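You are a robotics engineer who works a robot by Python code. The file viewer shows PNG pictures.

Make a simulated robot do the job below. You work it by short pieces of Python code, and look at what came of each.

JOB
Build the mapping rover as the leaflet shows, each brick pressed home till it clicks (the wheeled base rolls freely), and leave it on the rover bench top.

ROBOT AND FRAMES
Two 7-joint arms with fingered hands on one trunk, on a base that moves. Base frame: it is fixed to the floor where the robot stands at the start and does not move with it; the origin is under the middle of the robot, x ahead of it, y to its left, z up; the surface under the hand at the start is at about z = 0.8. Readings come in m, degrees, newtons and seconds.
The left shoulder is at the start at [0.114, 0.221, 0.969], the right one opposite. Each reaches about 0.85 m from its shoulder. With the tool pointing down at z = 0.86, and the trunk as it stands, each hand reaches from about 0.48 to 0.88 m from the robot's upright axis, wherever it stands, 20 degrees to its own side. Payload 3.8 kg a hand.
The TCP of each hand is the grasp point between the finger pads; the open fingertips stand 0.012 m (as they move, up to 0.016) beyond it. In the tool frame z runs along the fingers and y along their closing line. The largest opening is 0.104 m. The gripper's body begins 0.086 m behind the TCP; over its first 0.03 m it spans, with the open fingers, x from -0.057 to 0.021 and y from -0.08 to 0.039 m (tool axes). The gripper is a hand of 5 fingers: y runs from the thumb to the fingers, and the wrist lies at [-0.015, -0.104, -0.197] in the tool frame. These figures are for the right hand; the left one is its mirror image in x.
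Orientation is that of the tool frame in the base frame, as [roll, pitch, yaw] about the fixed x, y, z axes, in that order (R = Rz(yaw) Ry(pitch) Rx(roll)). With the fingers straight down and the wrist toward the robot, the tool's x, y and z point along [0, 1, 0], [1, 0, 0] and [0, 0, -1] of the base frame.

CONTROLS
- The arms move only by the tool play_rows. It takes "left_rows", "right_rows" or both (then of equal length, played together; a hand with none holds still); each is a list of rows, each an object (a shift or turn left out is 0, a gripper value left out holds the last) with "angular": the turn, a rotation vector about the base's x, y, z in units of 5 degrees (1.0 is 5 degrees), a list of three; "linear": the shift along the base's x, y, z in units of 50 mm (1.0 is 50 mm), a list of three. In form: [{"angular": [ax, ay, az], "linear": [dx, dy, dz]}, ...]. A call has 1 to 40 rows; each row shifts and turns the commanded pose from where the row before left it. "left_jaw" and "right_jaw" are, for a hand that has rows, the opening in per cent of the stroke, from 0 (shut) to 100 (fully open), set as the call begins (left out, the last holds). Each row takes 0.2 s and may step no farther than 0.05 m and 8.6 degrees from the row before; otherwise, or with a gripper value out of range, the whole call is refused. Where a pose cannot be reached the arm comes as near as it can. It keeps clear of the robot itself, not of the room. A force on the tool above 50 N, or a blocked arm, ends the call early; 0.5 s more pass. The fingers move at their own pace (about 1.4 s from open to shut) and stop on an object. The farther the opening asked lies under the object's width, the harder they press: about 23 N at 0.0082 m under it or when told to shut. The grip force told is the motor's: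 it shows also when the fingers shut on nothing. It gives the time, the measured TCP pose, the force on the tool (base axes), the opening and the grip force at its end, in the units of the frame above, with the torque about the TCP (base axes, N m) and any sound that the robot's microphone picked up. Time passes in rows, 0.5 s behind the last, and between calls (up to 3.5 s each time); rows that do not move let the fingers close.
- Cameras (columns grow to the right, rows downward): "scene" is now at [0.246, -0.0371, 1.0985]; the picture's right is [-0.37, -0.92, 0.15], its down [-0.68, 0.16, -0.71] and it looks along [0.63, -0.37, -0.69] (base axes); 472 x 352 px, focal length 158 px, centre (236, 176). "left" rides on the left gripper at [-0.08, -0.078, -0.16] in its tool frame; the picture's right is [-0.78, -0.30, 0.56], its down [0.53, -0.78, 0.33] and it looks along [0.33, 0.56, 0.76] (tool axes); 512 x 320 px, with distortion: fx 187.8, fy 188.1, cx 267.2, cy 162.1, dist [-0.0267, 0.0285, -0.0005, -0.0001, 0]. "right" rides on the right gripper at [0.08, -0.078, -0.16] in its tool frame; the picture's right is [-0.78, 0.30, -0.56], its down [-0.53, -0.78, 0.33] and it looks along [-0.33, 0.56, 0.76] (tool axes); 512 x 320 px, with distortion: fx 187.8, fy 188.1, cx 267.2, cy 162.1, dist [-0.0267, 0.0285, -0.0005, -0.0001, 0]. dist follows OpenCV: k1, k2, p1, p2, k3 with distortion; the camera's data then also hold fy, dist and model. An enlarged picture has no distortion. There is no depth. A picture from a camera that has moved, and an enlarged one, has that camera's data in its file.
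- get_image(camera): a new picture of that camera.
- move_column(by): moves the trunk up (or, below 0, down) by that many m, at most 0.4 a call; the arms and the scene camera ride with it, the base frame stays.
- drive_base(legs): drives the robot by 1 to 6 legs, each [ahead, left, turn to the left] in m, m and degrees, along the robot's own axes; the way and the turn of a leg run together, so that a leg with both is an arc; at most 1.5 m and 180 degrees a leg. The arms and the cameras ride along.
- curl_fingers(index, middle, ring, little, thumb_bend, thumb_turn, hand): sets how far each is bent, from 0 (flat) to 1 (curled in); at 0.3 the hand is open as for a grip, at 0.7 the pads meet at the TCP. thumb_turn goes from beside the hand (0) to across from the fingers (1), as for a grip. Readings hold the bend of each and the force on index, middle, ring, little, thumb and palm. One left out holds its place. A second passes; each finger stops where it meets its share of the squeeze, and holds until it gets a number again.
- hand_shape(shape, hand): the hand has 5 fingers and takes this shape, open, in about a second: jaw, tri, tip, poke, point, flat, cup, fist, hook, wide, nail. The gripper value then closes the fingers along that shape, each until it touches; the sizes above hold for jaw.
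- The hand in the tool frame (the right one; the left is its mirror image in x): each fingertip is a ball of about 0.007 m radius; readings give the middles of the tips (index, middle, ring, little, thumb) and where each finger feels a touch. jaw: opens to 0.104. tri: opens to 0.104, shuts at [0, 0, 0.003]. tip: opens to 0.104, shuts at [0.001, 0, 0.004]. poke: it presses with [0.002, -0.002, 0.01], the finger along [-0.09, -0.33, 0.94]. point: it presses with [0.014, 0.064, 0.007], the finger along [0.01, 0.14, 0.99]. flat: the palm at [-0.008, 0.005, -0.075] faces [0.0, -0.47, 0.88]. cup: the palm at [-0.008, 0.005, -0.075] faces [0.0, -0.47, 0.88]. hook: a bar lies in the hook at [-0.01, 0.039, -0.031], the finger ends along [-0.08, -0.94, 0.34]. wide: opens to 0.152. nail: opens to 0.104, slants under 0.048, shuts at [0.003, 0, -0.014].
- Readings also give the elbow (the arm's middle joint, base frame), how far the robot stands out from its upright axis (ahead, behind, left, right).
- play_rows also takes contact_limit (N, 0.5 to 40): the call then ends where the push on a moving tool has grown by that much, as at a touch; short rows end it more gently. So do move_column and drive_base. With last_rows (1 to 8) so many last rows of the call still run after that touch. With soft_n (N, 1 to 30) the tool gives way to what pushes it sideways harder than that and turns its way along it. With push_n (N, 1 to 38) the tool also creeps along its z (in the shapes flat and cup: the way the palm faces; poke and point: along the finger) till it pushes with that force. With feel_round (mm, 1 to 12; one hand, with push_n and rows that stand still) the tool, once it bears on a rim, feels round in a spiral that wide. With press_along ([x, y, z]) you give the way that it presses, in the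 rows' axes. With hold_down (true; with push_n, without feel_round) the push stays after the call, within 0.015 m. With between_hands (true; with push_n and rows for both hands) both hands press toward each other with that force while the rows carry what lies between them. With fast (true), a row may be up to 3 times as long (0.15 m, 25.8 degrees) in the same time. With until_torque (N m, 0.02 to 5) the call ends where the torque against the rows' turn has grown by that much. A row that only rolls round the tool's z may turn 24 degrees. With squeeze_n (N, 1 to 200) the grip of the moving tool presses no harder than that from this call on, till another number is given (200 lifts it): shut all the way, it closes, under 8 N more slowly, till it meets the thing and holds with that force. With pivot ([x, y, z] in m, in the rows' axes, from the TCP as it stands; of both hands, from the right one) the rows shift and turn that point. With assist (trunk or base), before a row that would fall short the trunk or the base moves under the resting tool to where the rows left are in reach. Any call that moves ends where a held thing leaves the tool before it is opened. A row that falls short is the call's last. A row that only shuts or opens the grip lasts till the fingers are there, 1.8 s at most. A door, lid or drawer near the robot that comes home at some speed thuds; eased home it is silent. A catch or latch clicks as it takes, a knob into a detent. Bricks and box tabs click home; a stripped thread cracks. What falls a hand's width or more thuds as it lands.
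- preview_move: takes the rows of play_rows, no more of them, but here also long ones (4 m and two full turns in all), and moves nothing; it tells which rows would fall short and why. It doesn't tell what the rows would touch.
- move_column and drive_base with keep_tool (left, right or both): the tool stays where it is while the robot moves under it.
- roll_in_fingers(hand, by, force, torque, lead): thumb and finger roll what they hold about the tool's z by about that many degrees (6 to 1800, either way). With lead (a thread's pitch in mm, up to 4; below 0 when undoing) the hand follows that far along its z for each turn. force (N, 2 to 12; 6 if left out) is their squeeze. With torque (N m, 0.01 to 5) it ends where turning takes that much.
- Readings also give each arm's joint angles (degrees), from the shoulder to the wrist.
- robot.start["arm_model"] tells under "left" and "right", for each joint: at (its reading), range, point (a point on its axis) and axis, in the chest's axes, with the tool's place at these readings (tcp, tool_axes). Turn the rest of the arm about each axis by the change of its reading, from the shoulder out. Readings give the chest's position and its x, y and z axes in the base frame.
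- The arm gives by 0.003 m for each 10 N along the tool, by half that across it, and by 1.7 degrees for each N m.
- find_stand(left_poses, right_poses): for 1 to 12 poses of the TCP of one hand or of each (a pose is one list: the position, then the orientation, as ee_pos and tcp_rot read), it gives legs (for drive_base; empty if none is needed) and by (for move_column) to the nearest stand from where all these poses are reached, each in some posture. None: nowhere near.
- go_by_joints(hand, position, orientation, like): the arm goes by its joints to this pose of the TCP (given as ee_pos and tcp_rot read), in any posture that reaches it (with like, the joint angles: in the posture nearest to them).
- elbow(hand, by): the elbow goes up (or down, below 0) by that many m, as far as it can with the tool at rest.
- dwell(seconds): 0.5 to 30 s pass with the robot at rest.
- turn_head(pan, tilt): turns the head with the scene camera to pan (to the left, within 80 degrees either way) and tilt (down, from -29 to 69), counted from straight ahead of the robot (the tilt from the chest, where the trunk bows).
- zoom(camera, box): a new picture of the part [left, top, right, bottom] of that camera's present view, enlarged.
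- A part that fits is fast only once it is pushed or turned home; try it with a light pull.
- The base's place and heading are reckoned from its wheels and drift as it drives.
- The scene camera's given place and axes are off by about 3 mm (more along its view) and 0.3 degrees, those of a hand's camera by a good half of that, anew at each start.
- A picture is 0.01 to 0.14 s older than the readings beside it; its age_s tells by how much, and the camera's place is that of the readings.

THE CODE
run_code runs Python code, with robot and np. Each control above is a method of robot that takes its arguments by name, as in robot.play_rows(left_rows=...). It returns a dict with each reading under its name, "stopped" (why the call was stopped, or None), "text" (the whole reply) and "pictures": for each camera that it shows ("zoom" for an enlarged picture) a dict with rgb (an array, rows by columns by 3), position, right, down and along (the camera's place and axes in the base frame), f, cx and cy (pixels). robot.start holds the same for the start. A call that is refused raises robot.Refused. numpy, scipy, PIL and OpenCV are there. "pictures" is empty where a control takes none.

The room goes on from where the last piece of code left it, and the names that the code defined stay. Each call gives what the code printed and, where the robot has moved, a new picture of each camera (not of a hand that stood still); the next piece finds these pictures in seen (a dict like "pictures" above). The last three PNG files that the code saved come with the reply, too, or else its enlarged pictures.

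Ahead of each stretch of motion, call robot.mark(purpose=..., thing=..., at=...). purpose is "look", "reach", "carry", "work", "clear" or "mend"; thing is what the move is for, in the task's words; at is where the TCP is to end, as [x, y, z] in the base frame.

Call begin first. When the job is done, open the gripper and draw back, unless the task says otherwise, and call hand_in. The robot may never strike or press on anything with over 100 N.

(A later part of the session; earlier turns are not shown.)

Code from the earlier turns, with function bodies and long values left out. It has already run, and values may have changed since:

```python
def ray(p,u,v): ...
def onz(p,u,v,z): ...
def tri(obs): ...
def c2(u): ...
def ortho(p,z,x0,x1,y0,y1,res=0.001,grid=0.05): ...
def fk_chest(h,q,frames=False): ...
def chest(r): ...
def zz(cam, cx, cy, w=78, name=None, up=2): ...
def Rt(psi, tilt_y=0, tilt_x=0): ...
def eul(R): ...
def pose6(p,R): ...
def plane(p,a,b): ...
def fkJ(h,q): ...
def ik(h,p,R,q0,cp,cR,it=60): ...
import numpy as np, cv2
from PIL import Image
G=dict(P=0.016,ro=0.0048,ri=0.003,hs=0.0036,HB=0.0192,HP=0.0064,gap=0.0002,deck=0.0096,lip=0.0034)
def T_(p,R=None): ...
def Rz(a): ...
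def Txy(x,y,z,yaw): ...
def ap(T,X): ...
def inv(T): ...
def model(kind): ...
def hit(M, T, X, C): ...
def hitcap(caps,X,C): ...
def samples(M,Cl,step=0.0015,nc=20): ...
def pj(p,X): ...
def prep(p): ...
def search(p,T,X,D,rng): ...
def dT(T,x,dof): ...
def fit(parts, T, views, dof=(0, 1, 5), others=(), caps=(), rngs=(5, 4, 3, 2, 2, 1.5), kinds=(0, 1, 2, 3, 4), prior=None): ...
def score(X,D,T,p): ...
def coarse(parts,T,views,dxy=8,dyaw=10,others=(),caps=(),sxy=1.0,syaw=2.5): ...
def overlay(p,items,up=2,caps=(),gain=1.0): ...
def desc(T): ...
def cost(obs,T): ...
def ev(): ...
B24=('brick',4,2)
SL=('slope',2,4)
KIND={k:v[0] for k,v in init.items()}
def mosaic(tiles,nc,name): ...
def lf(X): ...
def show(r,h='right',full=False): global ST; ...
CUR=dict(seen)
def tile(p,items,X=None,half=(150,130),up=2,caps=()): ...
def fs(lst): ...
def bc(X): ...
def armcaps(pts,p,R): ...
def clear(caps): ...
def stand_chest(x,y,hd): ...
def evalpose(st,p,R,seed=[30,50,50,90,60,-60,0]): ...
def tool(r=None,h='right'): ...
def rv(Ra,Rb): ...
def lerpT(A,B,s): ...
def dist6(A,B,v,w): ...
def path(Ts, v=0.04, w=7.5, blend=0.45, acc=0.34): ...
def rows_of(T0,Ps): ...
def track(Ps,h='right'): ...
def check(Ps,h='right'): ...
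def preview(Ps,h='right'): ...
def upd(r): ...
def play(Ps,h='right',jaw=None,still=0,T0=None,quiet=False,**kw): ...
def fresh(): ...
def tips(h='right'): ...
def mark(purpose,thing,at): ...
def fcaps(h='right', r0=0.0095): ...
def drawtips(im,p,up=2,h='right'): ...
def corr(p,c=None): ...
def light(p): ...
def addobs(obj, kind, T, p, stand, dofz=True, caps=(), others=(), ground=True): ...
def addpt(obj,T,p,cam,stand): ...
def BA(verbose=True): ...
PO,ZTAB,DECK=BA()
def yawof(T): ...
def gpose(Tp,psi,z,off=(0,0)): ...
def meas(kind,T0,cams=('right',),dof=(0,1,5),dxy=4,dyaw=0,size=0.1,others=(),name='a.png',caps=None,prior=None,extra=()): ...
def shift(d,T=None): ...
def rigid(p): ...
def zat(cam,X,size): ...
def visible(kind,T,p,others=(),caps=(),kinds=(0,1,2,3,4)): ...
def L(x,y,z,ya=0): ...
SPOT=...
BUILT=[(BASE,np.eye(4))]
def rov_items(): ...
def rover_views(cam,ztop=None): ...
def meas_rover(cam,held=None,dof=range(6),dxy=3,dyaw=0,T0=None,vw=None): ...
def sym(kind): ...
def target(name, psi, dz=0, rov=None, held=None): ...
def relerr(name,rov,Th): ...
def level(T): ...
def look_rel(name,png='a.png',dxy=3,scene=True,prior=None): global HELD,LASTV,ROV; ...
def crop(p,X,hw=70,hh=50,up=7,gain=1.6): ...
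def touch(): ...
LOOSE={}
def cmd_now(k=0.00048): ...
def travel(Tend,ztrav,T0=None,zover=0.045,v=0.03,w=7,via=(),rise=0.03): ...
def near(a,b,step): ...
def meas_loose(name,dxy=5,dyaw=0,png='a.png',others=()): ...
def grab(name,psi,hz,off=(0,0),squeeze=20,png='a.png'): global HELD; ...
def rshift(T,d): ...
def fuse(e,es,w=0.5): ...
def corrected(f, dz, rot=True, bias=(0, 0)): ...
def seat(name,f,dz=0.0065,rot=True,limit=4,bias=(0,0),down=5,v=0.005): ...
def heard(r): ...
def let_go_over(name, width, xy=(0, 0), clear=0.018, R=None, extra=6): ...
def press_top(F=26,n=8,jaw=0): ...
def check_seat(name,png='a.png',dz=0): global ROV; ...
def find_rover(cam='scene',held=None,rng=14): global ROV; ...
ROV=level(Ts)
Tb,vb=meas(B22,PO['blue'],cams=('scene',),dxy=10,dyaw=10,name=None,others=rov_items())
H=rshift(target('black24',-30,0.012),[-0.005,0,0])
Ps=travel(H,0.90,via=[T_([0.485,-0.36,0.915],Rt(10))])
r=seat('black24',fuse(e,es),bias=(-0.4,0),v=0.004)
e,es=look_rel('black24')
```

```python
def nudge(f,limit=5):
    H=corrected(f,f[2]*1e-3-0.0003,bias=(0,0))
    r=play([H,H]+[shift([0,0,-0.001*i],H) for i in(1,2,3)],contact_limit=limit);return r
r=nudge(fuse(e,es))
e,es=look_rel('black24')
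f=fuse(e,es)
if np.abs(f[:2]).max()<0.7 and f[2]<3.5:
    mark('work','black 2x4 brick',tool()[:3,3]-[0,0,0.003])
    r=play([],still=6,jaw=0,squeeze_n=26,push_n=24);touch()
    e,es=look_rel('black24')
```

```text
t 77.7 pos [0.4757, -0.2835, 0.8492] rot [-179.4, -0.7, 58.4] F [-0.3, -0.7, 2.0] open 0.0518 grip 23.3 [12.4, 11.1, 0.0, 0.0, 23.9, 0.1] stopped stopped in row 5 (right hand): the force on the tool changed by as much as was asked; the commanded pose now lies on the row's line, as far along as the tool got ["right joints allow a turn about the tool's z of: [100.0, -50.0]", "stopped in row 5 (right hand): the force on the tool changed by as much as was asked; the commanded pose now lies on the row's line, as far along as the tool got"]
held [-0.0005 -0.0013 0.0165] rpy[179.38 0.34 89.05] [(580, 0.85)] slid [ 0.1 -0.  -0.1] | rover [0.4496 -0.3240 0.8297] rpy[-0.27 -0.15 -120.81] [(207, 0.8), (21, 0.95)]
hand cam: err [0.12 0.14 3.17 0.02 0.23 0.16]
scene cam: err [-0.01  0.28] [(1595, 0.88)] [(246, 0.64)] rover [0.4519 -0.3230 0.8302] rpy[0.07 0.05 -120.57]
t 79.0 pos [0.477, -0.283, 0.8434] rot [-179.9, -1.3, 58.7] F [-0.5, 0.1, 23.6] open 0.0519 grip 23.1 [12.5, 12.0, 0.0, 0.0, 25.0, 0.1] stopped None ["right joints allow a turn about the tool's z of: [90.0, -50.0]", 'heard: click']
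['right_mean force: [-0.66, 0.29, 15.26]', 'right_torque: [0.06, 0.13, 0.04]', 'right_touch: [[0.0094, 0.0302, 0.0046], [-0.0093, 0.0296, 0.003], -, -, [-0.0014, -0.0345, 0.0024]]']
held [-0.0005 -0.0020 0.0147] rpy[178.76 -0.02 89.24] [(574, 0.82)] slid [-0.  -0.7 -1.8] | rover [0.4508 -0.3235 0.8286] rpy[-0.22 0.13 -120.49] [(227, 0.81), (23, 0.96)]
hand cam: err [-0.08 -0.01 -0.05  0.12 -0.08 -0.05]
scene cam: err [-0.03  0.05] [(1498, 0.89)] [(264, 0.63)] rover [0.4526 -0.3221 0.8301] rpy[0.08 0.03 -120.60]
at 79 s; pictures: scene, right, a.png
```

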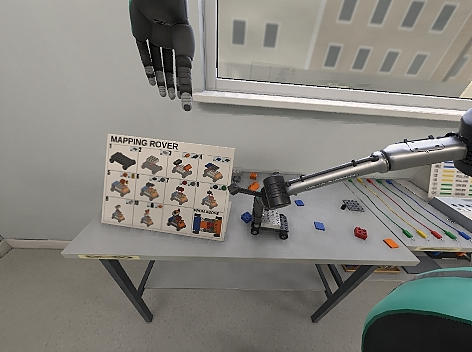

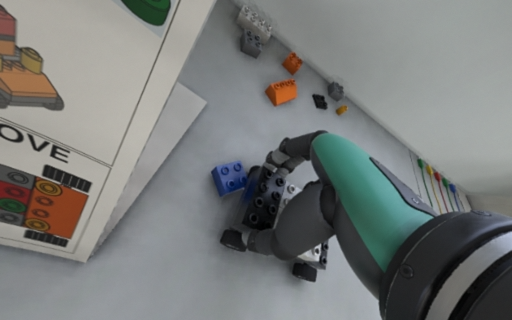

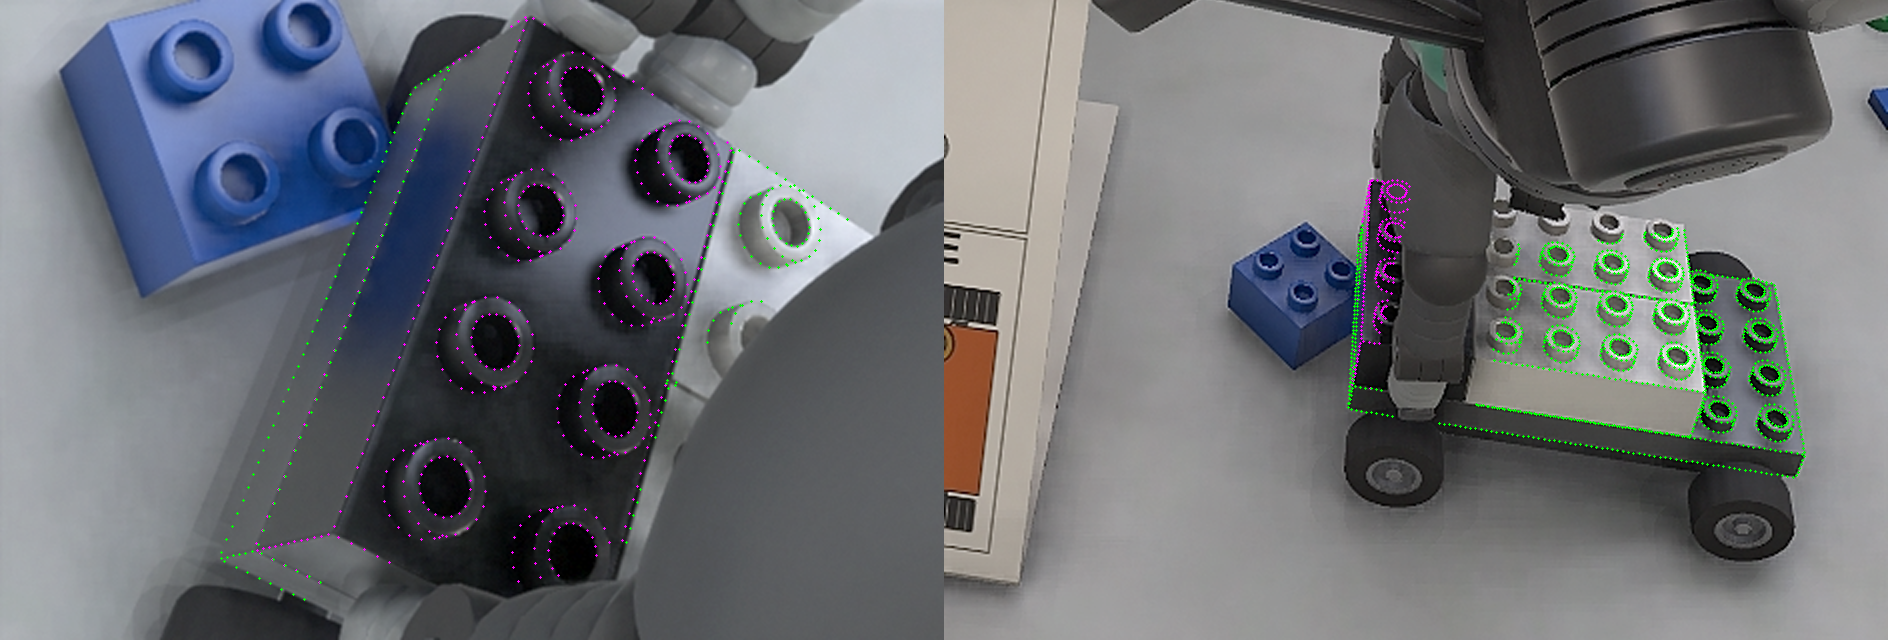

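```python
BUILT.append((B24,SPOT['black24']))
Tc=cmd_now();A=shift([0,0,-0.0012]);B=rshift(A,[0.035,0,0]);B[2,3]=A[2,3]
mark('mend','wheeled base',B[:3,3])
r=play(path([Tc,A],v=0.006,acc=0.7)+path([A,B],v=0.008,acc=0.3),T0=Tc)
mark('clear','black 2x4 brick',B[:3,3]+[0,0,0.05])
ROV=ROV@T_([0.035,0,0])
T=LOOSE['slope'];psi=yawof(T)+90;H=gpose(T,psi,0.85,(0.003,0));print(psi)
A=shift([0,0,0.07])
Ps=[tool(),tool()]+path([tool(),A,T_([0.60,-0.44,0.91],Rt(-45)),gpose(T,psi,0.89,(-0.01,0.02)),H],v=0.025,blend=0.42,acc=0.22);check(Ps);preview(Ps)
for T_i,(q,err,mg,pts) in list(zip(Ps,track(Ps)))[::3]: print(T_i[:3,3],np.round(q),pts[3],round(clear(armcaps(pts,T_i[:3,3],T_i[:3,:3])),3))
```

```text
t 81.3 pos [0.4571, -0.3148, 0.8457] rot [-179.5, -1.2, 58.7] F [0.3, 0.5, 4.8] open 0.0519 grip 22.8 [12.5, 11.2, 0.0, 0.0, 23.3, 0.1] stopped None ["right joints allow a turn about the tool's z of: [100.0, -50.0]"]
-59.600643803105584
rows 20 leaflet 0.027 wall 0.118 elbow z>=1.18 joint margin 0 ik err 0.0062 end q [-60. 147.  40.  65.  83. -62.  97.]
preview: every row is in reach
right fingertips at the last pose, as now bent (base frame): [[0.698, -0.401, 0.844], [0.682, -0.41, 0.845], [0.65, -0.386, 0.914], [0.638, -0.39, 0.918], [0.654, -0.344, 0.845]]
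[ 0.4571 -0.3148  0.8457] [-23. 114.  15. 131.  50. -62. 103.] [ 0.156  -0.4847  1.1992] 0.08
[ 0.4571 -0.3148  0.8621] [-20. 113.  14. 132.  53. -64. 101.] [ 0.1479 -0.4868  1.2013] 0.086
[ 0.4774 -0.3326  0.9097] [-13. 113.  16. 128.  62. -66.  93.] [ 0.1371 -0.4862  1.2122] 0.086
[ 0.5331 -0.3814  0.9127] [-22. 119.  20. 112.  68. -61.  89.] [ 0.167  -0.47    1.2259] 0.047
[ 0.5939 -0.4232  0.9083] [-34. 128.  26.  93.  76. -56.  87.] [ 0.2155 -0.4419  1.229 ] 0.061
[ 0.6601 -0.4065  0.8911] [-51. 144.  33.  71.  86. -59.  91.] [ 0.289  -0.3795  1.209 ] 0.053
[ 0.6732 -0.3802  0.8547] [-59. 147.  38.  65.  84. -61.  96.] [ 0.3094 -0.3633  1.1799] 0.03
at 81 s; pictures: scene, right
```

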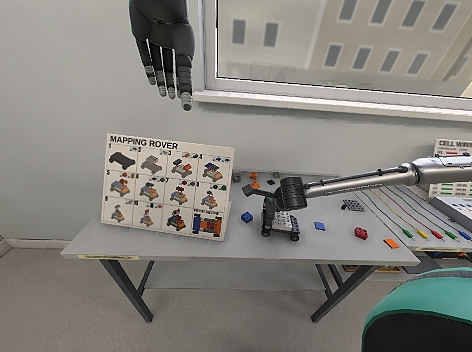

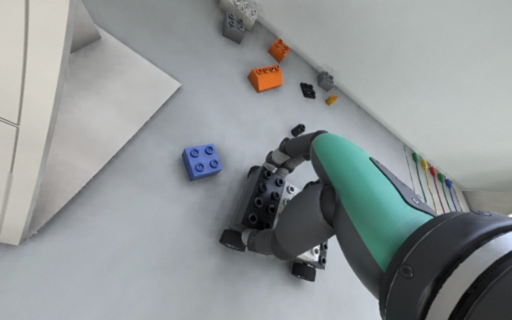

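```python
T0=tool();A=shift([0,0,0.065]);B=T_([0.50,-0.40,0.915],Rt(-35))
Ps=[T0,T0]+path([T0,A,B],v=0.025,blend=0.42,acc=0.25);check(Ps)
r=play(Ps,jaw=73);print(r['right_joint angles'],r['right_elbow'])
mark('reach','orange slope brick',gpose(T,psi,0.812,(0.003,0))[:3,3])
r=robot.elbow(hand='right',by=float(1.06-r['right_elbow'][2]));show(r);print(r['right_joint angles'],r['right_elbow'])
Ps=path([tool(),T_([0.62,-0.46,0.91],Rt(-50)),gpose(T,psi,0.89,(-0.005,0.015)),H],v=0.025,blend=0.42,acc=0.22);check(Ps);preview(Ps)
for T_i,(q,err,mg,pts) in list(zip(Ps,track(Ps)))[::2]: print(T_i[:3,3],np.round(q),pts[3],round(clear(armcaps(pts,T_i[:3,3],T_i[:3,:3])),3))
```

```text
rows 11 leaflet 0.080 wall 0.270 elbow z>=1.19 joint margin 11 ik err 0.0000 end q [ -8. 108.  11. 119.  63. -64.  81.]
t 85.5 pos [0.5008, -0.3995, 0.9132] rot [-179.8, 0.3, 55.0] F [0.5, 0.7, -0.7] open 0.0755 grip 0.0 [0.1, 0.1, 0.0, 0.0, 0.0, 0.1] stopped None ["right joints allow a turn about the tool's z of: [130.0, -210.0]"]
[-9.1, 108.2, 11.9, 118.5, 63.5, -64.2, 81.0] [0.1254, -0.4941, 1.1902]
t 87.7 pos [0.5002, -0.3997, 0.9124] rot [-179.9, 0.4, 55.0] F [-0.2, -0.2, -2.0] open 0.0756 grip 0.0 [0.1, 0.1, 0.0, 0.1, 0.0, 0.0] stopped None ['right hand out of reach, approached as far as the arm can: row 1']
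[-43.0, 95.6, 53.8, 119.1, 57.4, -76.1, 73.8] [0.1164, -0.5124, 1.1201]
rows 14 leaflet 0.024 wall 0.118 elbow z>=1.12 joint margin 0 ik err 0.0000 end q [-66. 141.  56.  66.  72. -70.  94.]
preview: every row is in reach
right fingertips at the last pose, as now bent (base frame): [[0.702, -0.412, 0.846], [0.689, -0.42, 0.846], [0.648, -0.384, 0.905], [0.638, -0.388, 0.912], [0.65, -0.337, 0.847]]
[ 0.5049 -0.4021  0.9123] [-43.  97.  54. 118.  58. -76.  74.] [ 0.1217 -0.507   1.1217] 0.083
[ 0.5283 -0.4138  0.9118] [-44. 101.  53. 111.  59. -74.  76.] [ 0.1417 -0.5012  1.1337] 0.071
[ 0.5683 -0.434   0.911 ] [-47. 110.  53. 100.  62. -71.  78.] [ 0.1767 -0.4866  1.1501] 0.07
[ 0.6135 -0.4467  0.9081] [-52. 120.  54.  85.  67. -69.  80.] [ 0.2209 -0.4607  1.161 ] 0.091
[ 0.651  -0.4224  0.8985] [-58. 131.  55.  74.  71. -70.  86.] [ 0.2667 -0.4231  1.1622] 0.072
[ 0.6731 -0.3903  0.8786] [-63. 140.  56.  66.  73. -71.  91.] [ 0.2977 -0.3896  1.1529] 0.036
[ 0.6734 -0.3795  0.8548] [-65. 141.  56.  66.  72. -70.  94.] [ 0.3036 -0.3836  1.144 ] 0.025
at 88 s; pictures: scene, right
```

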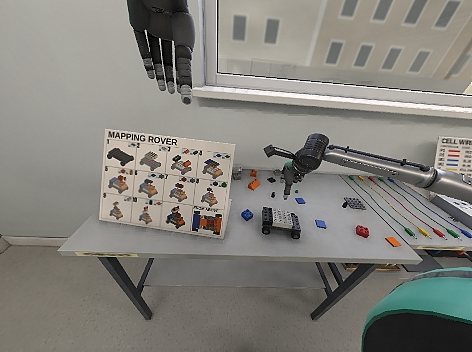

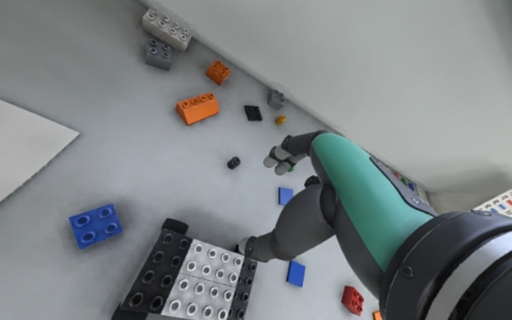

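```python
print([l for l in ST['text'].split('\n') if l.startswith(('trunk','chest','robot','left_ee','left_joint'))])
c,cr=chest(ST);q0=np.array(ST['right_joint angles'])
def jline(q0,q1,n=15):
    out=[]
    for s in np.linspace(0,1,n):
        q=q0+(q1-q0)*s;p,R,J,pts=fkJ('right',q);p=c+cr@p;R=cr@R;pts=c+pts@cr.T
        out.append((p,R,pts,clear(armcaps(pts,p,R))))
    return out
Tj=T_([0.61,-0.47,0.925],Rt(-48))
for seed in [[50,55,-40,85,55,-85,60],[70,60,-60,85,55,-85,60],[35,45,-10,85,40,-90,60]]:
    q1,err,mg,pts=ik('right',Tj[:3,3],Tj[:3,:3],seed,c,cr,it=11);print(np.round(q1),err,mg,pts[3])
    L_=jline(q0,q1);print(' z',np.round([a[0][2] for a in L_],3));print(' leaflet',np.round([a[3] for a in L_],2));print(' xy',np.round([a[0][:2] for a in L_[::3]],2).tolist())
    qq=q1.copy()
    for T_i in path([Tj,gpose(T,psi,0.89,(-0.005,0.015)),H,gpose(T,psi,0.812,(0.003,0))]): qq,err,mg,pts=ik('right',T_i[:3,3],T_i[:3,:3],qq,c,cr,it=10)
    print(' at grasp',np.round(qq),mg,pts[3])
Ts,vw,caps=find_rover(rng=8);ROV=level(Ts)
Image.fromarray(overlay(vw[0],rov_items(),2,caps,1.3)).save('a.png')
```

```text
['left_ee_pos: [0.491, -0.0701, 1.2153]', 'left_joint angles: [120.4, 0.6, -56.9, 75.1, 62.2, -115.3, 62.9]', 'trunk travel left (down, up): [-0.187, 0.269]', 'robot x, y, heading: [-0.0011, -0.0, 0.3]', 'chest position: [0.0238, 0.0008, 1.1096]', 'chest axes: [[0.9815, 0.004, -0.1916], [-0.004, 1.0, 0.0002], [0.1915, 0.0006, 0.9815]]']
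[ 68.  59. -41.  84.  38. -89.  58.] 1.0007415106216802e-16 25.61084617166729 [ 0.2179 -0.4592  1.0307]
 z [0.912 0.919 0.922 0.922 0.919 0.913 0.905 0.897 0.89  0.885 0.883 0.886 0.894 0.906 0.925]
 leaflet [0.09 0.11 0.13 0.15 0.17 0.18 0.19 0.2  0.2  0.19 0.18 0.16 0.15 0.13 0.11]
 xy [[0.5, -0.4], [0.49, -0.49], [0.49, -0.54], [0.52, -0.54], [0.57, -0.5]]
 at grasp [ 70.  36. -50.  64.  23. -87.  76.] 27.547175702851348 [ 0.2881 -0.3722  0.99  ]
[ 79.  63. -57.  84.  46. -85.  63.] 1.1443916996305594e-16 29.84112522100284 [ 0.2126 -0.4695  1.0607]
 z [0.912 0.916 0.917 0.915 0.91  0.903 0.895 0.888 0.882 0.878 0.878 0.882 0.891 0.905 0.925]
 leaflet [0.09 0.1  0.12 0.14 0.16 0.18 0.18 0.19 0.18 0.18 0.17 0.15 0.14 0.12 0.11]
 xy [[0.5, -0.4], [0.49, -0.49], [0.5, -0.52], [0.53, -0.52], [0.58, -0.49]]
 at grasp [ 77.  40. -64.  64.  33. -85.  82.] 30.35189229293225 [ 0.2908 -0.3846  1.016 ]
[ 59.  50. -23.  84.  27. -94.  51.] 6.938893903907228e-17 20.695393499718904 [ 0.2285 -0.4363  0.9918]
 z [0.912 0.922 0.929 0.931 0.929 0.924 0.915 0.906 0.897 0.89  0.887 0.887 0.894 0.906 0.925]
 leaflet [0.09 0.11 0.13 0.16 0.18 0.2  0.21 0.22 0.22 0.21 0.2  0.18 0.16 0.14 0.11]
 xy [[0.5, -0.4], [0.49, -0.51], [0.48, -0.56], [0.51, -0.56], [0.57, -0.51]]
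 at grasp [ 64.  30. -35.  64.  11. -89.  70.] 25.50214610407498 [ 0.2864 -0.3512  0.9634]
rover scene [0.4346 -0.3533 0.8309] rpy[0.04 0.02 -120.67] [(2533, 0.88)] moved [-1.1  1.1  2.3]
at 88 s; pictures: a.png
```

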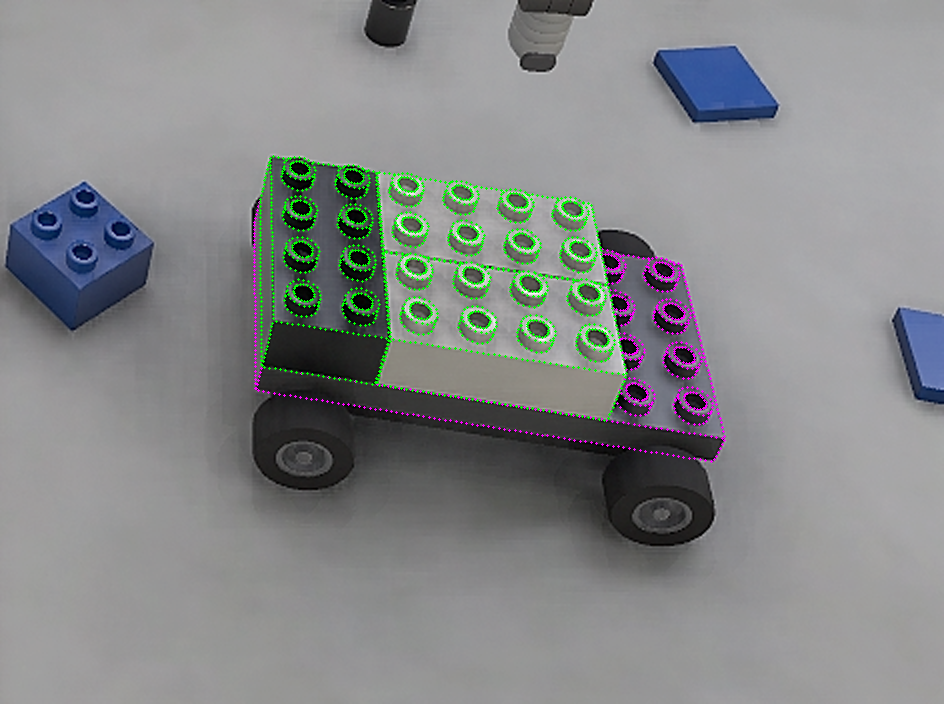

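```python
r=robot.go_by_joints(hand='right',position=[float(x) for x in Tj[:3,3]],orientation=[float(x) for x in eul(Tj[:3,:3])],like=[68,59,-41,84,38,-89,58]);show(r);print(r['right_joint angles'],r['right_elbow'],r['chest position'])
Ps=path([tool(),gpose(T,psi,0.885,(-0.005,0.02)),gpose(T,psi,0.845,(0.003,0))],v=0.018,blend=0.42,acc=0.25);check(Ps);preview(Ps)
for T_i,(q,err,mg,pts) in list(zip(Ps,track(Ps)))[::2]: print(T_i[:3,3],np.round(q),pts[3],round(clear(armcaps(pts,T_i[:3,3],T_i[:3,:3])),3))
```

```text
t 91.6 pos [0.6101, -0.4688, 0.9242] rot [-179.7, 0.0, 41.8] F [0.0, 0.0, -0.4] open 0.0756 grip 0.1 [0.0, 0.0, 0.0, 0.0, 0.0, 0.0] stopped None []
[66.2, 57.9, -38.1, 84.3, 37.0, -90.0, 57.9] [0.2188, -0.4581, 1.0287] [0.0225, -0.0009, 1.1116]
rows 12 leaflet 0.025 wall 0.115 elbow z>=1.00 joint margin 22 ik err 0.0000 end q [ 71.  36. -47.  66.  22. -91.  74.]
preview: every row is in reach
right fingertips at the last pose, as now bent (base frame): [[0.703, -0.413, 0.842], [0.689, -0.421, 0.842], [0.648, -0.385, 0.901], [0.638, -0.39, 0.908], [0.65, -0.339, 0.843]]
[ 0.6127 -0.4661  0.9227] [ 67.  56. -39.  83.  36. -90.  58.] [ 0.2229 -0.4544  1.0255] 0.111
[ 0.6256 -0.4525  0.9151] [ 69.  53. -40.  81.  33. -92.  61.] [ 0.2381 -0.4416  1.0212] 0.104
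[ 0.6463 -0.4307  0.9029] [ 71.  46. -43.  75.  29. -93.  65.] [ 0.2616 -0.4187  1.017 ] 0.083
[ 0.6656 -0.4088  0.8889] [ 74.  40. -45.  69.  25. -93.  68.] [ 0.2826 -0.3938  1.0148] 0.055
[ 0.675  -0.3888  0.8664] [ 73.  36. -47.  65.  23. -92.  72.] [ 0.2924 -0.3766  1.0083] 0.034
[ 0.6736 -0.3793  0.8486] [ 72.  36. -47.  65.  22. -91.  74.] [ 0.2909 -0.3736  1.0004] 0.026
at 92 s; pictures: scene, right
```

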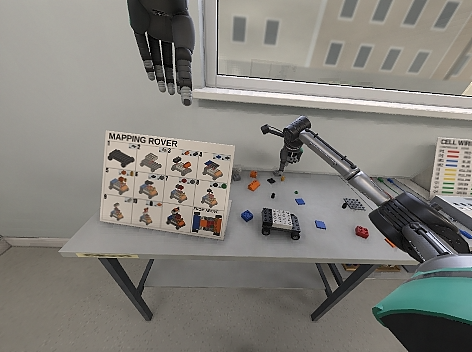

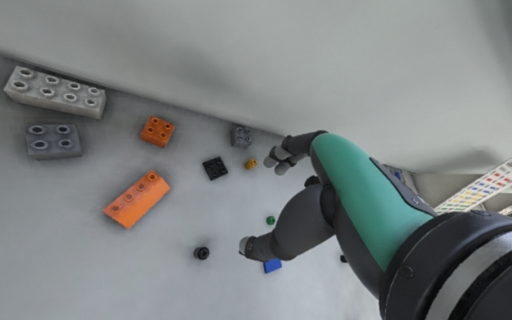

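```python
fresh();p=zat('right',LOOSE['slope'][:3,3]+[0,0,0.01],0.1);T1=coarse(SL,LOOSE['slope'],[p],5,0)[0];cs=[]
for v in [.0034,.004,.0045,.005,.0055,.006,.0064]:
    G['lip']=v;T2,info,obs=fit(SL,T1,[p],dof=range(6));cs.append((cost(obs,T2),v))
G['lip']=max(cs)[1];print(np.round(cs,4).tolist(),G['lip'])
r=play(Ps,contact_limit=None) if False else play(Ps)
print(r['right_joint angles'],r['right_elbow'])
T=meas_loose('slope')
```

```text
[[0.6024, 0.0034], [0.5987, 0.004], [0.5959, 0.0045], [0.5935, 0.005], [0.5958, 0.0055], [0.5946, 0.006], [0.5865, 0.0064]] 0.0034
t 94.4 pos [0.6732, -0.3779, 0.8465] rot [179.8, -0.1, 30.6] F [0.5, -0.4, -0.1] open 0.0756 grip 0.0 [0.0, 0.0, 0.0, 0.1, 0.0, 0.0] stopped None ["right joints allow a turn about the tool's z of: [40.0, -110.0]"]
[70.3, 35.8, -45.9, 66.6, 21.1, -91.2, 73.6] [0.2891, -0.3732, 0.996]
free [0.6659 -0.3834 0.7948] rpy[1.88 0.26 -148.76] [(452, 0.37)]
fit [0.6658 -0.3829 0.7952] rpy[0.00 0.00 -149.03] [(450, 0.38)] moved [-4.9 -4.  -1. ] in tool [-0.0090 0.0004 0.0513] rpy[179.80 0.10 179.63]
at 94 s; pictures: scene, right, a.png
```

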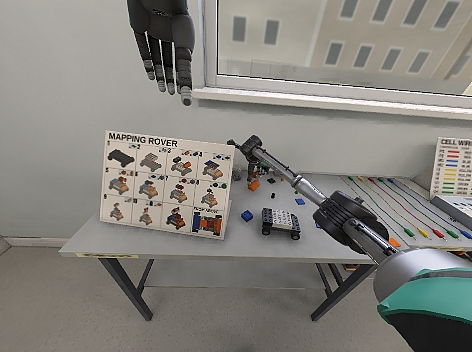

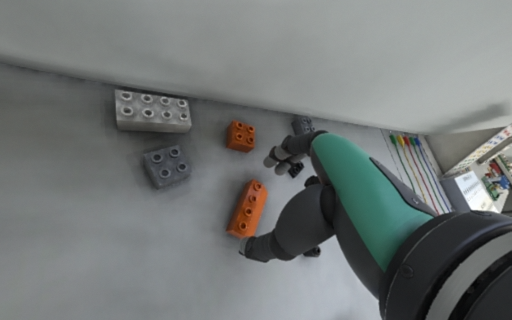

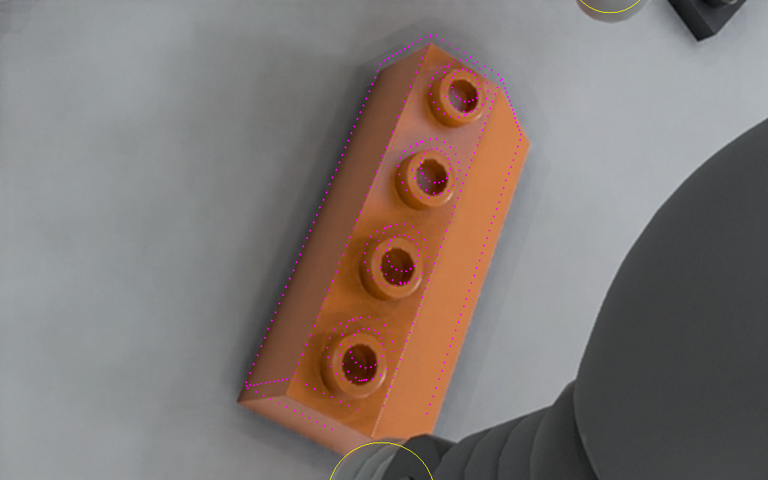

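```python
LOOSE['slope']=PO['slope'].copy()
p=zat('right',LOOSE['slope'][:3,3]+[0,0,0.01],0.11);T1=coarse(SL,LOOSE['slope'],[p],12,0,caps=fcaps())[0];cs=[]
for v in [.0034,.004,.0045,.005,.0055,.006,.0064]:
    G['lip']=v;T2,info,obs=fit(SL,T1,[p],dof=range(6),caps=fcaps());cs.append((cost(obs,T2),v))
G['lip']=max(cs)[1];print(np.round(cs,4).tolist(),G['lip'])
T=meas_loose('slope',dxy=12)
for n in ['orange','greyA','whiteB']:
    T2,vw=meas(KIND[n],PO[n],dxy=10,name=None,dof=range(6));print(n,np.round((T2[:3,3]-PO[n][:3,3])*1e3,1))
print('given cam vs rigid',ap(inv(tool()),CUR['right']['position']),tool()[:3,:3].T@CUR['right']['along'])
```

```text
[[0.5247, 0.0034], [0.5259, 0.004], [0.5525, 0.0045], [0.5535, 0.005], [0.558, 0.0055], [0.5918, 0.006], [0.6192, 0.0064]] 0.0064
free [0.6647 -0.3796 0.7979] rpy[-0.02 -0.56 -149.52] [(444, 0.85)]
fit [0.6647 -0.3798 0.7974] rpy[0.00 0.00 -149.50] [(445, 0.66)] moved [-6.1 -0.8  1.2] in tool [-0.0084 -0.0029 0.0491] rpy[179.80 0.10 -179.90]
fit [0.7498 -0.4229 0.7967] rpy[0.02 -0.31 -36.48] [(382, 0.92)]
orange [-5.3 -1.5  0.5]
fit [0.7502 -0.3253 0.7975] rpy[-0.31 -0.79 -3.86] [(384, 0.73)]
greyA [-5.4 -1.1  1.4]
fit [0.8067 -0.3416 0.7983] rpy[0.23 0.18 -111.89] [(642, 0.84)]
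whiteB [-5.8 -0.7  2.1]
given cam vs rigid [ 0.0807 -0.0747 -0.1589] [-0.3334  0.5558  0.7616]
at 94 s; pictures: a.png
```

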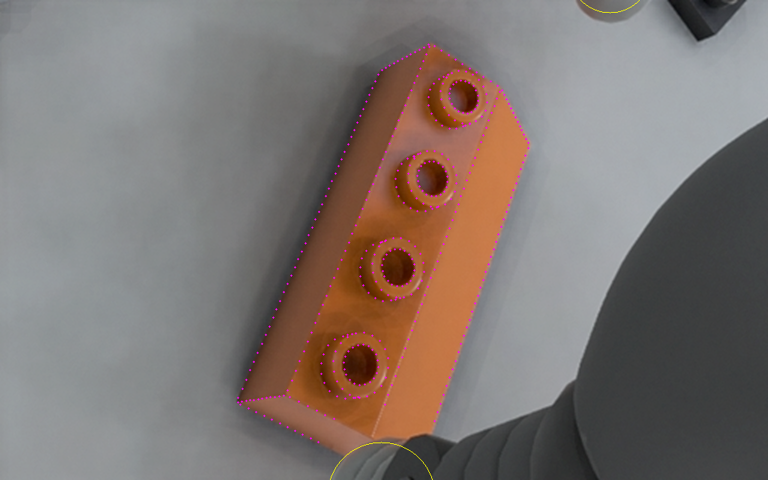

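```python
CFIX=np.array([0.0013,-0.0012,0.0])
T=meas_loose('slope',dxy=4,png=None)
grab('slope',yawof(T)+90,0.0156,(0.003,0),squeeze=24)
H=rshift(target('slope',-30,0.012),[0.005,0,0]);print(desc(H))
mark('carry','orange slope brick',target('slope',-30)[:3,3])
Ps=path([tool(),shift([-0.005,-0.012,0.05]),T_([0.60,-0.45,0.895],Rt(-48)),T_([H[0,3]+0.02,H[1,3]-0.01,0.905],Rt(-31)),H],v=0.025,blend=0.42,acc=0.22);check(Ps);preview(Ps)
```

```text
free [0.6658 -0.3789 0.7978] rpy[-0.02 -0.54 -149.50] [(447, 0.85)]
fit [0.6658 -0.3791 0.7973] rpy[0.00 0.00 -149.49] [(448, 0.67)] moved [ 1.1  0.7 -0. ] in tool [-0.0071 -0.0029 0.0491] rpy[179.80 0.10 -179.91]
t 96.4 pos [0.6687, -0.3787, 0.8124] rot [179.8, -0.1, 30.6] F [-0.6, -0.2, 0.7] open 0.0756 grip 0.1 [0.0, 0.0, 0.0, 0.0, 0.0, 0.0] stopped None ["right joints allow a turn about the tool's z of: [40.0, -110.0]"]
t 97.5 pos [0.669, -0.3787, 0.8121] rot [179.8, -0.1, 30.6] F [0.5, -0.2, 0.5] open 0.0588 grip 23.2 [5.7, 5.3, 0.1, 0.0, 11.7, 0.0] stopped None ["right joints allow a turn about the tool's z of: [40.0, -110.0]"]
['right_mean force: [0.47, -0.2, 1.0]', 'right_torque: [0.04, 0.03, 0.03]', 'right_touch: [[0.0089, 0.0311, 0.0034], [-0.0091, 0.0315, 0.0034], -, -, [-0.0001, -0.0331, 0.0035]]']
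fit [0.6661 -0.3797 0.7978] rpy[0.01 -0.77 -148.99] [(416, 0.81)]
in tool [-0.0031 -0.0006 0.0143] rpy[179.81 0.86 179.58]
[0.4095 -0.3968 0.8572] rpy[179.81 -0.87 58.92]
rows 18 leaflet 0.031 wall 0.127 elbow z>=0.99 joint margin 7 ik err 0.0000 end q [ 38. 110. -46. 137.  49. -55.  87.]
preview: every row is in reach
right fingertips at the last pose, as now bent (base frame): [[0.444, -0.408, 0.853], [0.435, -0.422, 0.853], [0.389, -0.415, 0.914], [0.383, -0.424, 0.92], [0.376, -0.377, 0.854]]
at 97 s; pictures: scene, right, a.png
```

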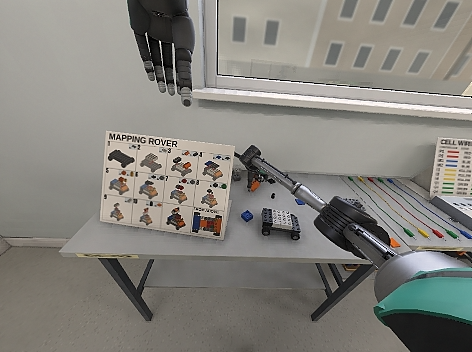

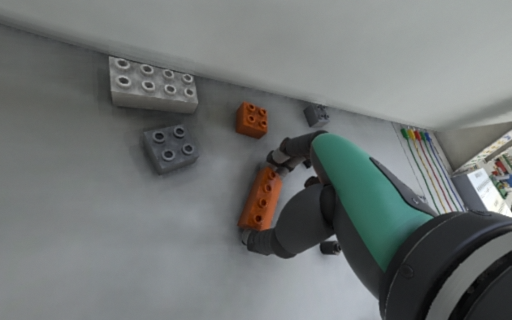

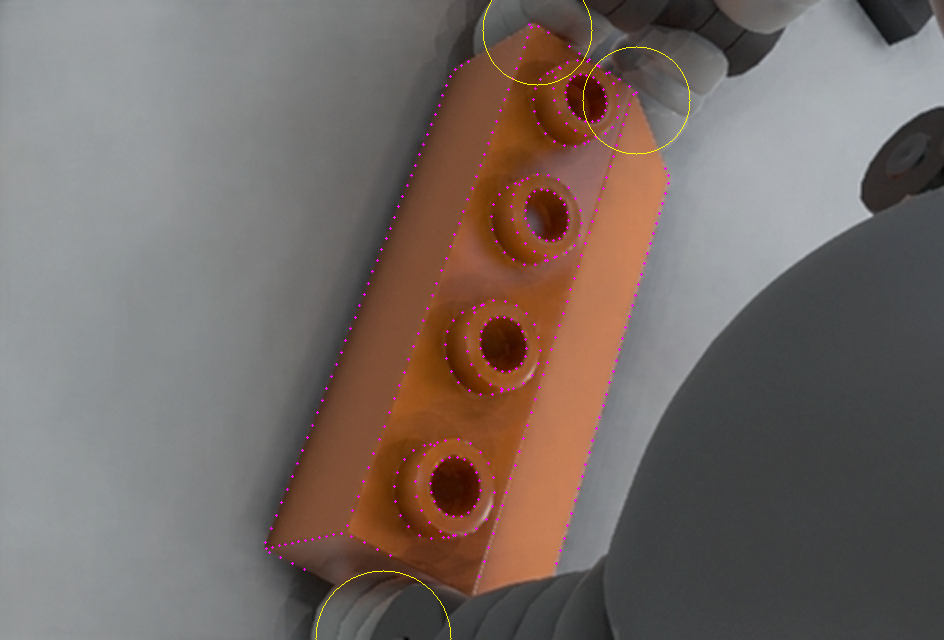

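```python
def tr_print(Ps,step=3):
    for T_i,(q,err,mg,pts) in list(zip(Ps,track(Ps)))[::-step][::-1]: print('  ',T_i[:3,3],np.round(q),pts[3],round(clear(armcaps(pts,T_i[:3,3],T_i[:3,:3])),3))
tr_print(Ps)
for name,W in [('turn early',[shift([-0.005,-0.015,0.05]),T_([0.60,-0.45,0.885],Rt(-15)),T_([H[0,3]+0.01,H[1,3]-0.015,0.895],Rt(-20)),H]),
               ('right',[shift([-0.005,-0.015,0.05]),T_([0.58,-0.52,0.88],Rt(-30)),T_([H[0,3]-0.0,H[1,3]-0.04,0.885],Rt(-25)),H])]:
    P2=path([tool()]+W,v=0.025,blend=0.42,acc=0.22);print(name);check(P2);tr_print(P2)
```

```text
[ 0.6658 -0.3863  0.8433] [ 69.  38. -46.  69.  22. -91.  74.] [ 0.2825 -0.3833  0.9969] 0.031
   [ 0.6258 -0.426   0.8817] [ 65.  51. -42.  83.  30. -91.  67.] [ 0.2394 -0.4342  1.0078] 0.079
   [ 0.5573 -0.4377  0.8969] [ 53.  68. -35. 102.  42. -87.  66.] [ 0.1671 -0.4849  1.0319] 0.076
   [ 0.486  -0.421   0.9014] [ 41.  90. -32. 120.  54. -76.  72.] [ 0.0959 -0.5121  1.106 ] 0.107
   [ 0.422  -0.4029  0.8864] [ 40. 110. -41. 134.  57. -58.  81.] [ 0.045  -0.5008  1.191 ] 0.154
   [ 0.4095 -0.3968  0.8572] [ 38. 110. -46. 137.  49. -55.  87.] [ 0.0466 -0.5015  1.189 ] 0.154
turn early
rows 19 leaflet 0.033 wall 0.126 elbow z>=0.99 joint margin 7 ik err 0.0000 end q [ 40. 110. -47. 137.  49. -56.  86.]
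   [ 0.6685 -0.3803  0.8173] [ 68.  37. -47.  67.  21. -88.  76.] [ 0.2831 -0.3765  0.9886] 0.036
   [ 0.6577 -0.3981  0.8593] [ 68.  42. -45.  74.  25. -90.  70.] [ 0.27   -0.4012  1.0009] 0.044
   [ 0.6251 -0.4278  0.876 ] [ 61.  57. -40.  86.  40. -78.  50.] [ 0.2129 -0.4554  1.0128] 0.072
   [ 0.5604 -0.4396  0.8866] [ 48.  76. -34. 101.  57. -67.  40.] [ 0.1375 -0.4996  1.0543] 0.107
   [ 0.4879 -0.4262  0.8911] [ 40.  98. -36. 118.  64. -55.  53.] [ 0.0757 -0.5117  1.1394] 0.139
   [ 0.4202 -0.4085  0.8848] [ 42. 114. -45. 133.  59. -48.  71.] [ 0.0333 -0.4958  1.2029] 0.172
   [ 0.4095 -0.3968  0.8572] [ 40. 110. -47. 137.  49. -56.  86.] [ 0.0452 -0.5024  1.1852] 0.154
right
rows 20 leaflet 0.033 wall 0.126 elbow z>=0.99 joint margin 7 ik err 0.0000 end q [ 39. 110. -47. 137.  49. -56.  86.]
   [ 0.6674 -0.3834  0.8276] [ 68.  37. -47.  68.  22. -89.  75.] [ 0.2827 -0.3796  0.9919] 0.034
   [ 0.6451 -0.4219  0.8646] [ 66.  47. -43.  77.  28. -88.  67.] [ 0.2534 -0.4198  1.0036] 0.07
   [ 0.6029 -0.4818  0.8748] [ 57.  63. -37.  86.  42. -77.  52.] [ 0.1892 -0.4722  1.0224] 0.121
   [ 0.5339 -0.4949  0.8811] [ 43.  85. -33. 101.  58. -64.  50.] [ 0.1102 -0.5092  1.083 ] 0.152
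   [ 0.4665 -0.4643  0.8832] [ 38. 105. -40. 119.  63. -51.  62.] [ 0.059  -0.5067  1.1707] 0.165
   [ 0.4104 -0.4236  0.8755] [ 41. 116. -47. 134.  57. -47.  76.] [ 0.0291 -0.4924  1.2109] 0.178
   [ 0.4095 -0.3968  0.8572] [ 39. 110. -47. 137.  49. -56.  86.] [ 0.0457 -0.502   1.1867] 0.154
at 97 s; pictures: none, as the robot has not moved
```

```python
r=play(Ps);print(r['right_joint angles'],r['right_elbow'])
e,es=look_rel('slope',dxy=5)
```

```text
t 101.6 pos [0.4075, -0.3975, 0.8571] rot [-179.7, -0.8, 58.7] F [0.2, -0.5, -0.2] open 0.0539 grip 23.0 [11.1, 10.3, 0.1, 0.1, 21.4, 0.0] stopped None ["right joints allow a turn about the tool's z of: [60.0, -30.0]"]
[37.6, 108.8, -46.3, 135.8, 48.6, -56.0, 86.7] [0.0449, -0.5062, 1.1879]
held [-0.0032 -0.0003 0.0142] rpy[-179.90 1.11 179.68] [(411, 0.89)] slid [-0.2  0.4 -0.1] | rover [0.4322 -0.3533 0.8301] rpy[0.02 -0.07 -120.70] [(1737, 0.8), (1207, 0.8)]
hand cam: err [ 5.74  0.93 12.73 -0.22 -0.24 -0.27]
scene cam: err [5.85 1.11] [(2230, 0.86)] [(351, 0.88)] rover [0.4344 -0.3534 0.8298] rpy[0.13 0.08 -120.63]
at 102 s; pictures: scene, right, a.png
```

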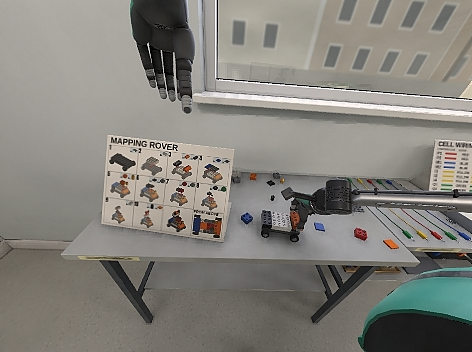

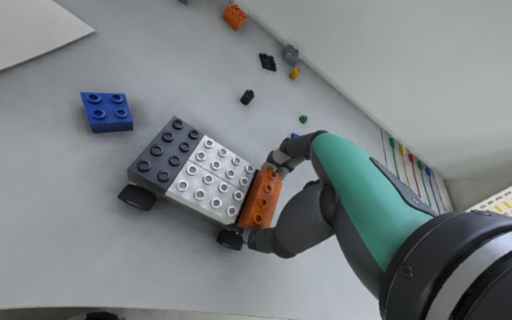

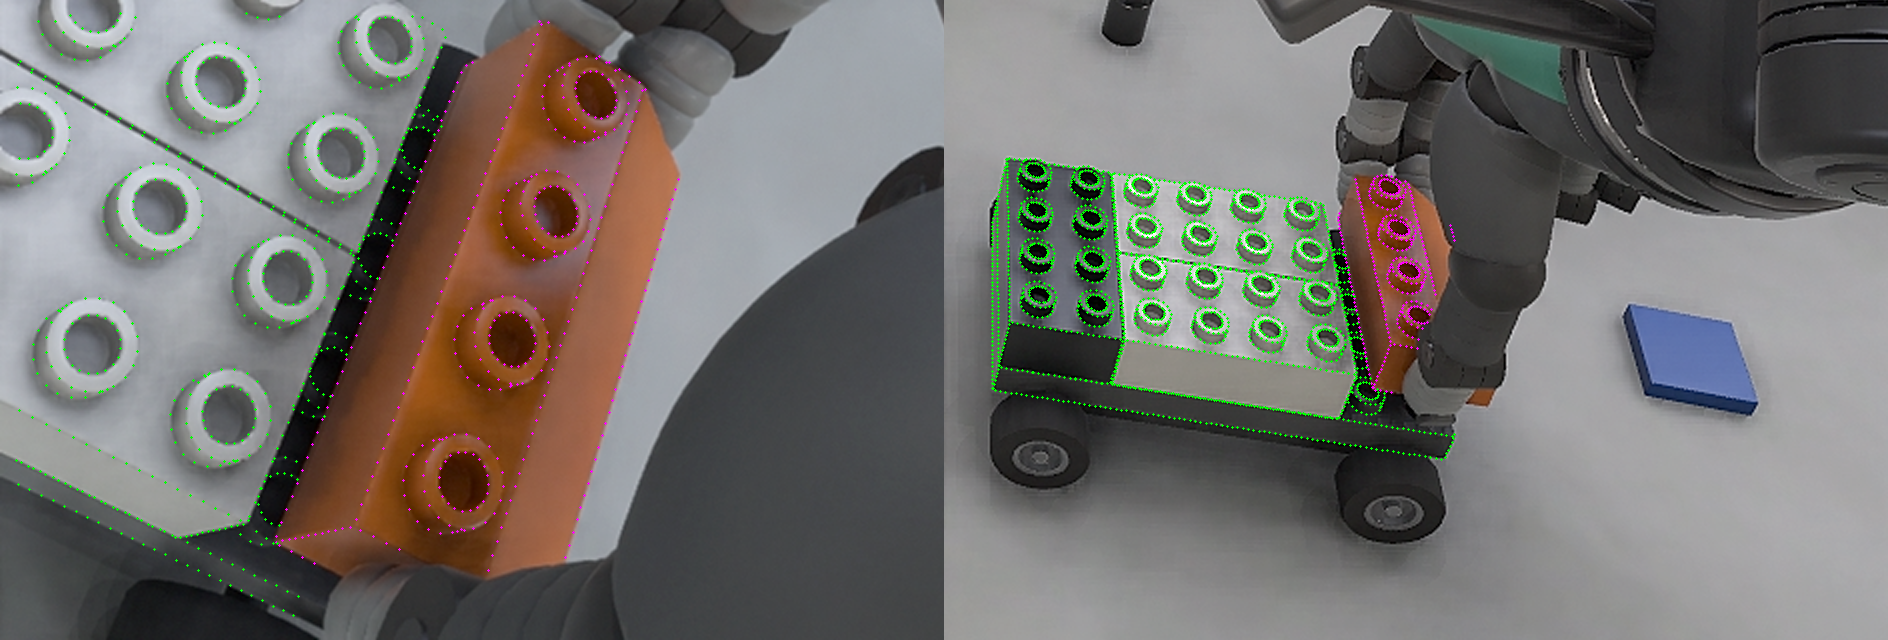

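```python
H=corrected(fuse(e,es),0.0062,bias=(0.4,0))
r=play(path([tool(),H],v=0.003,acc=0.6));touch()
e,es=look_rel('slope')
```

```text
t 102.9 pos [0.4108, -0.3922, 0.8507] rot [179.8, -0.8, 59.3] F [-0.4, -0.7, 0.2] open 0.0539 grip 23.1 [11.2, 10.1, 0.1, 0.0, 21.2, 0.0] stopped None ["right joints allow a turn about the tool's z of: [60.0, -40.0]"]
['right_torque: [-0.02, -0.02, 0.04]', 'right_touch: [[0.0078, 0.0323, 0.0039], [-0.0087, 0.031, 0.0043], -, -, [-0.0004, -0.0317, 0.0035]]']
held [-0.0034 -0.0001 0.0144] rpy[-179.79 1.20 179.62] [(358, 0.9)] slid [-0.2  0.2  0.2] | rover [0.4329 -0.3529 0.8301] rpy[0.07 -0.10 -120.65] [(1768, 0.79), (1056, 0.81)]
hand cam: err [ 0.32  0.99  6.02  0.34 -0.3   0.33]
scene cam: err [0.43 1.15] [(2093, 0.88)] [(308, 0.85)] rover [0.4350 -0.3528 0.8297] rpy[0.15 0.07 -120.61]
at 103 s; pictures: scene, right, a.png
```

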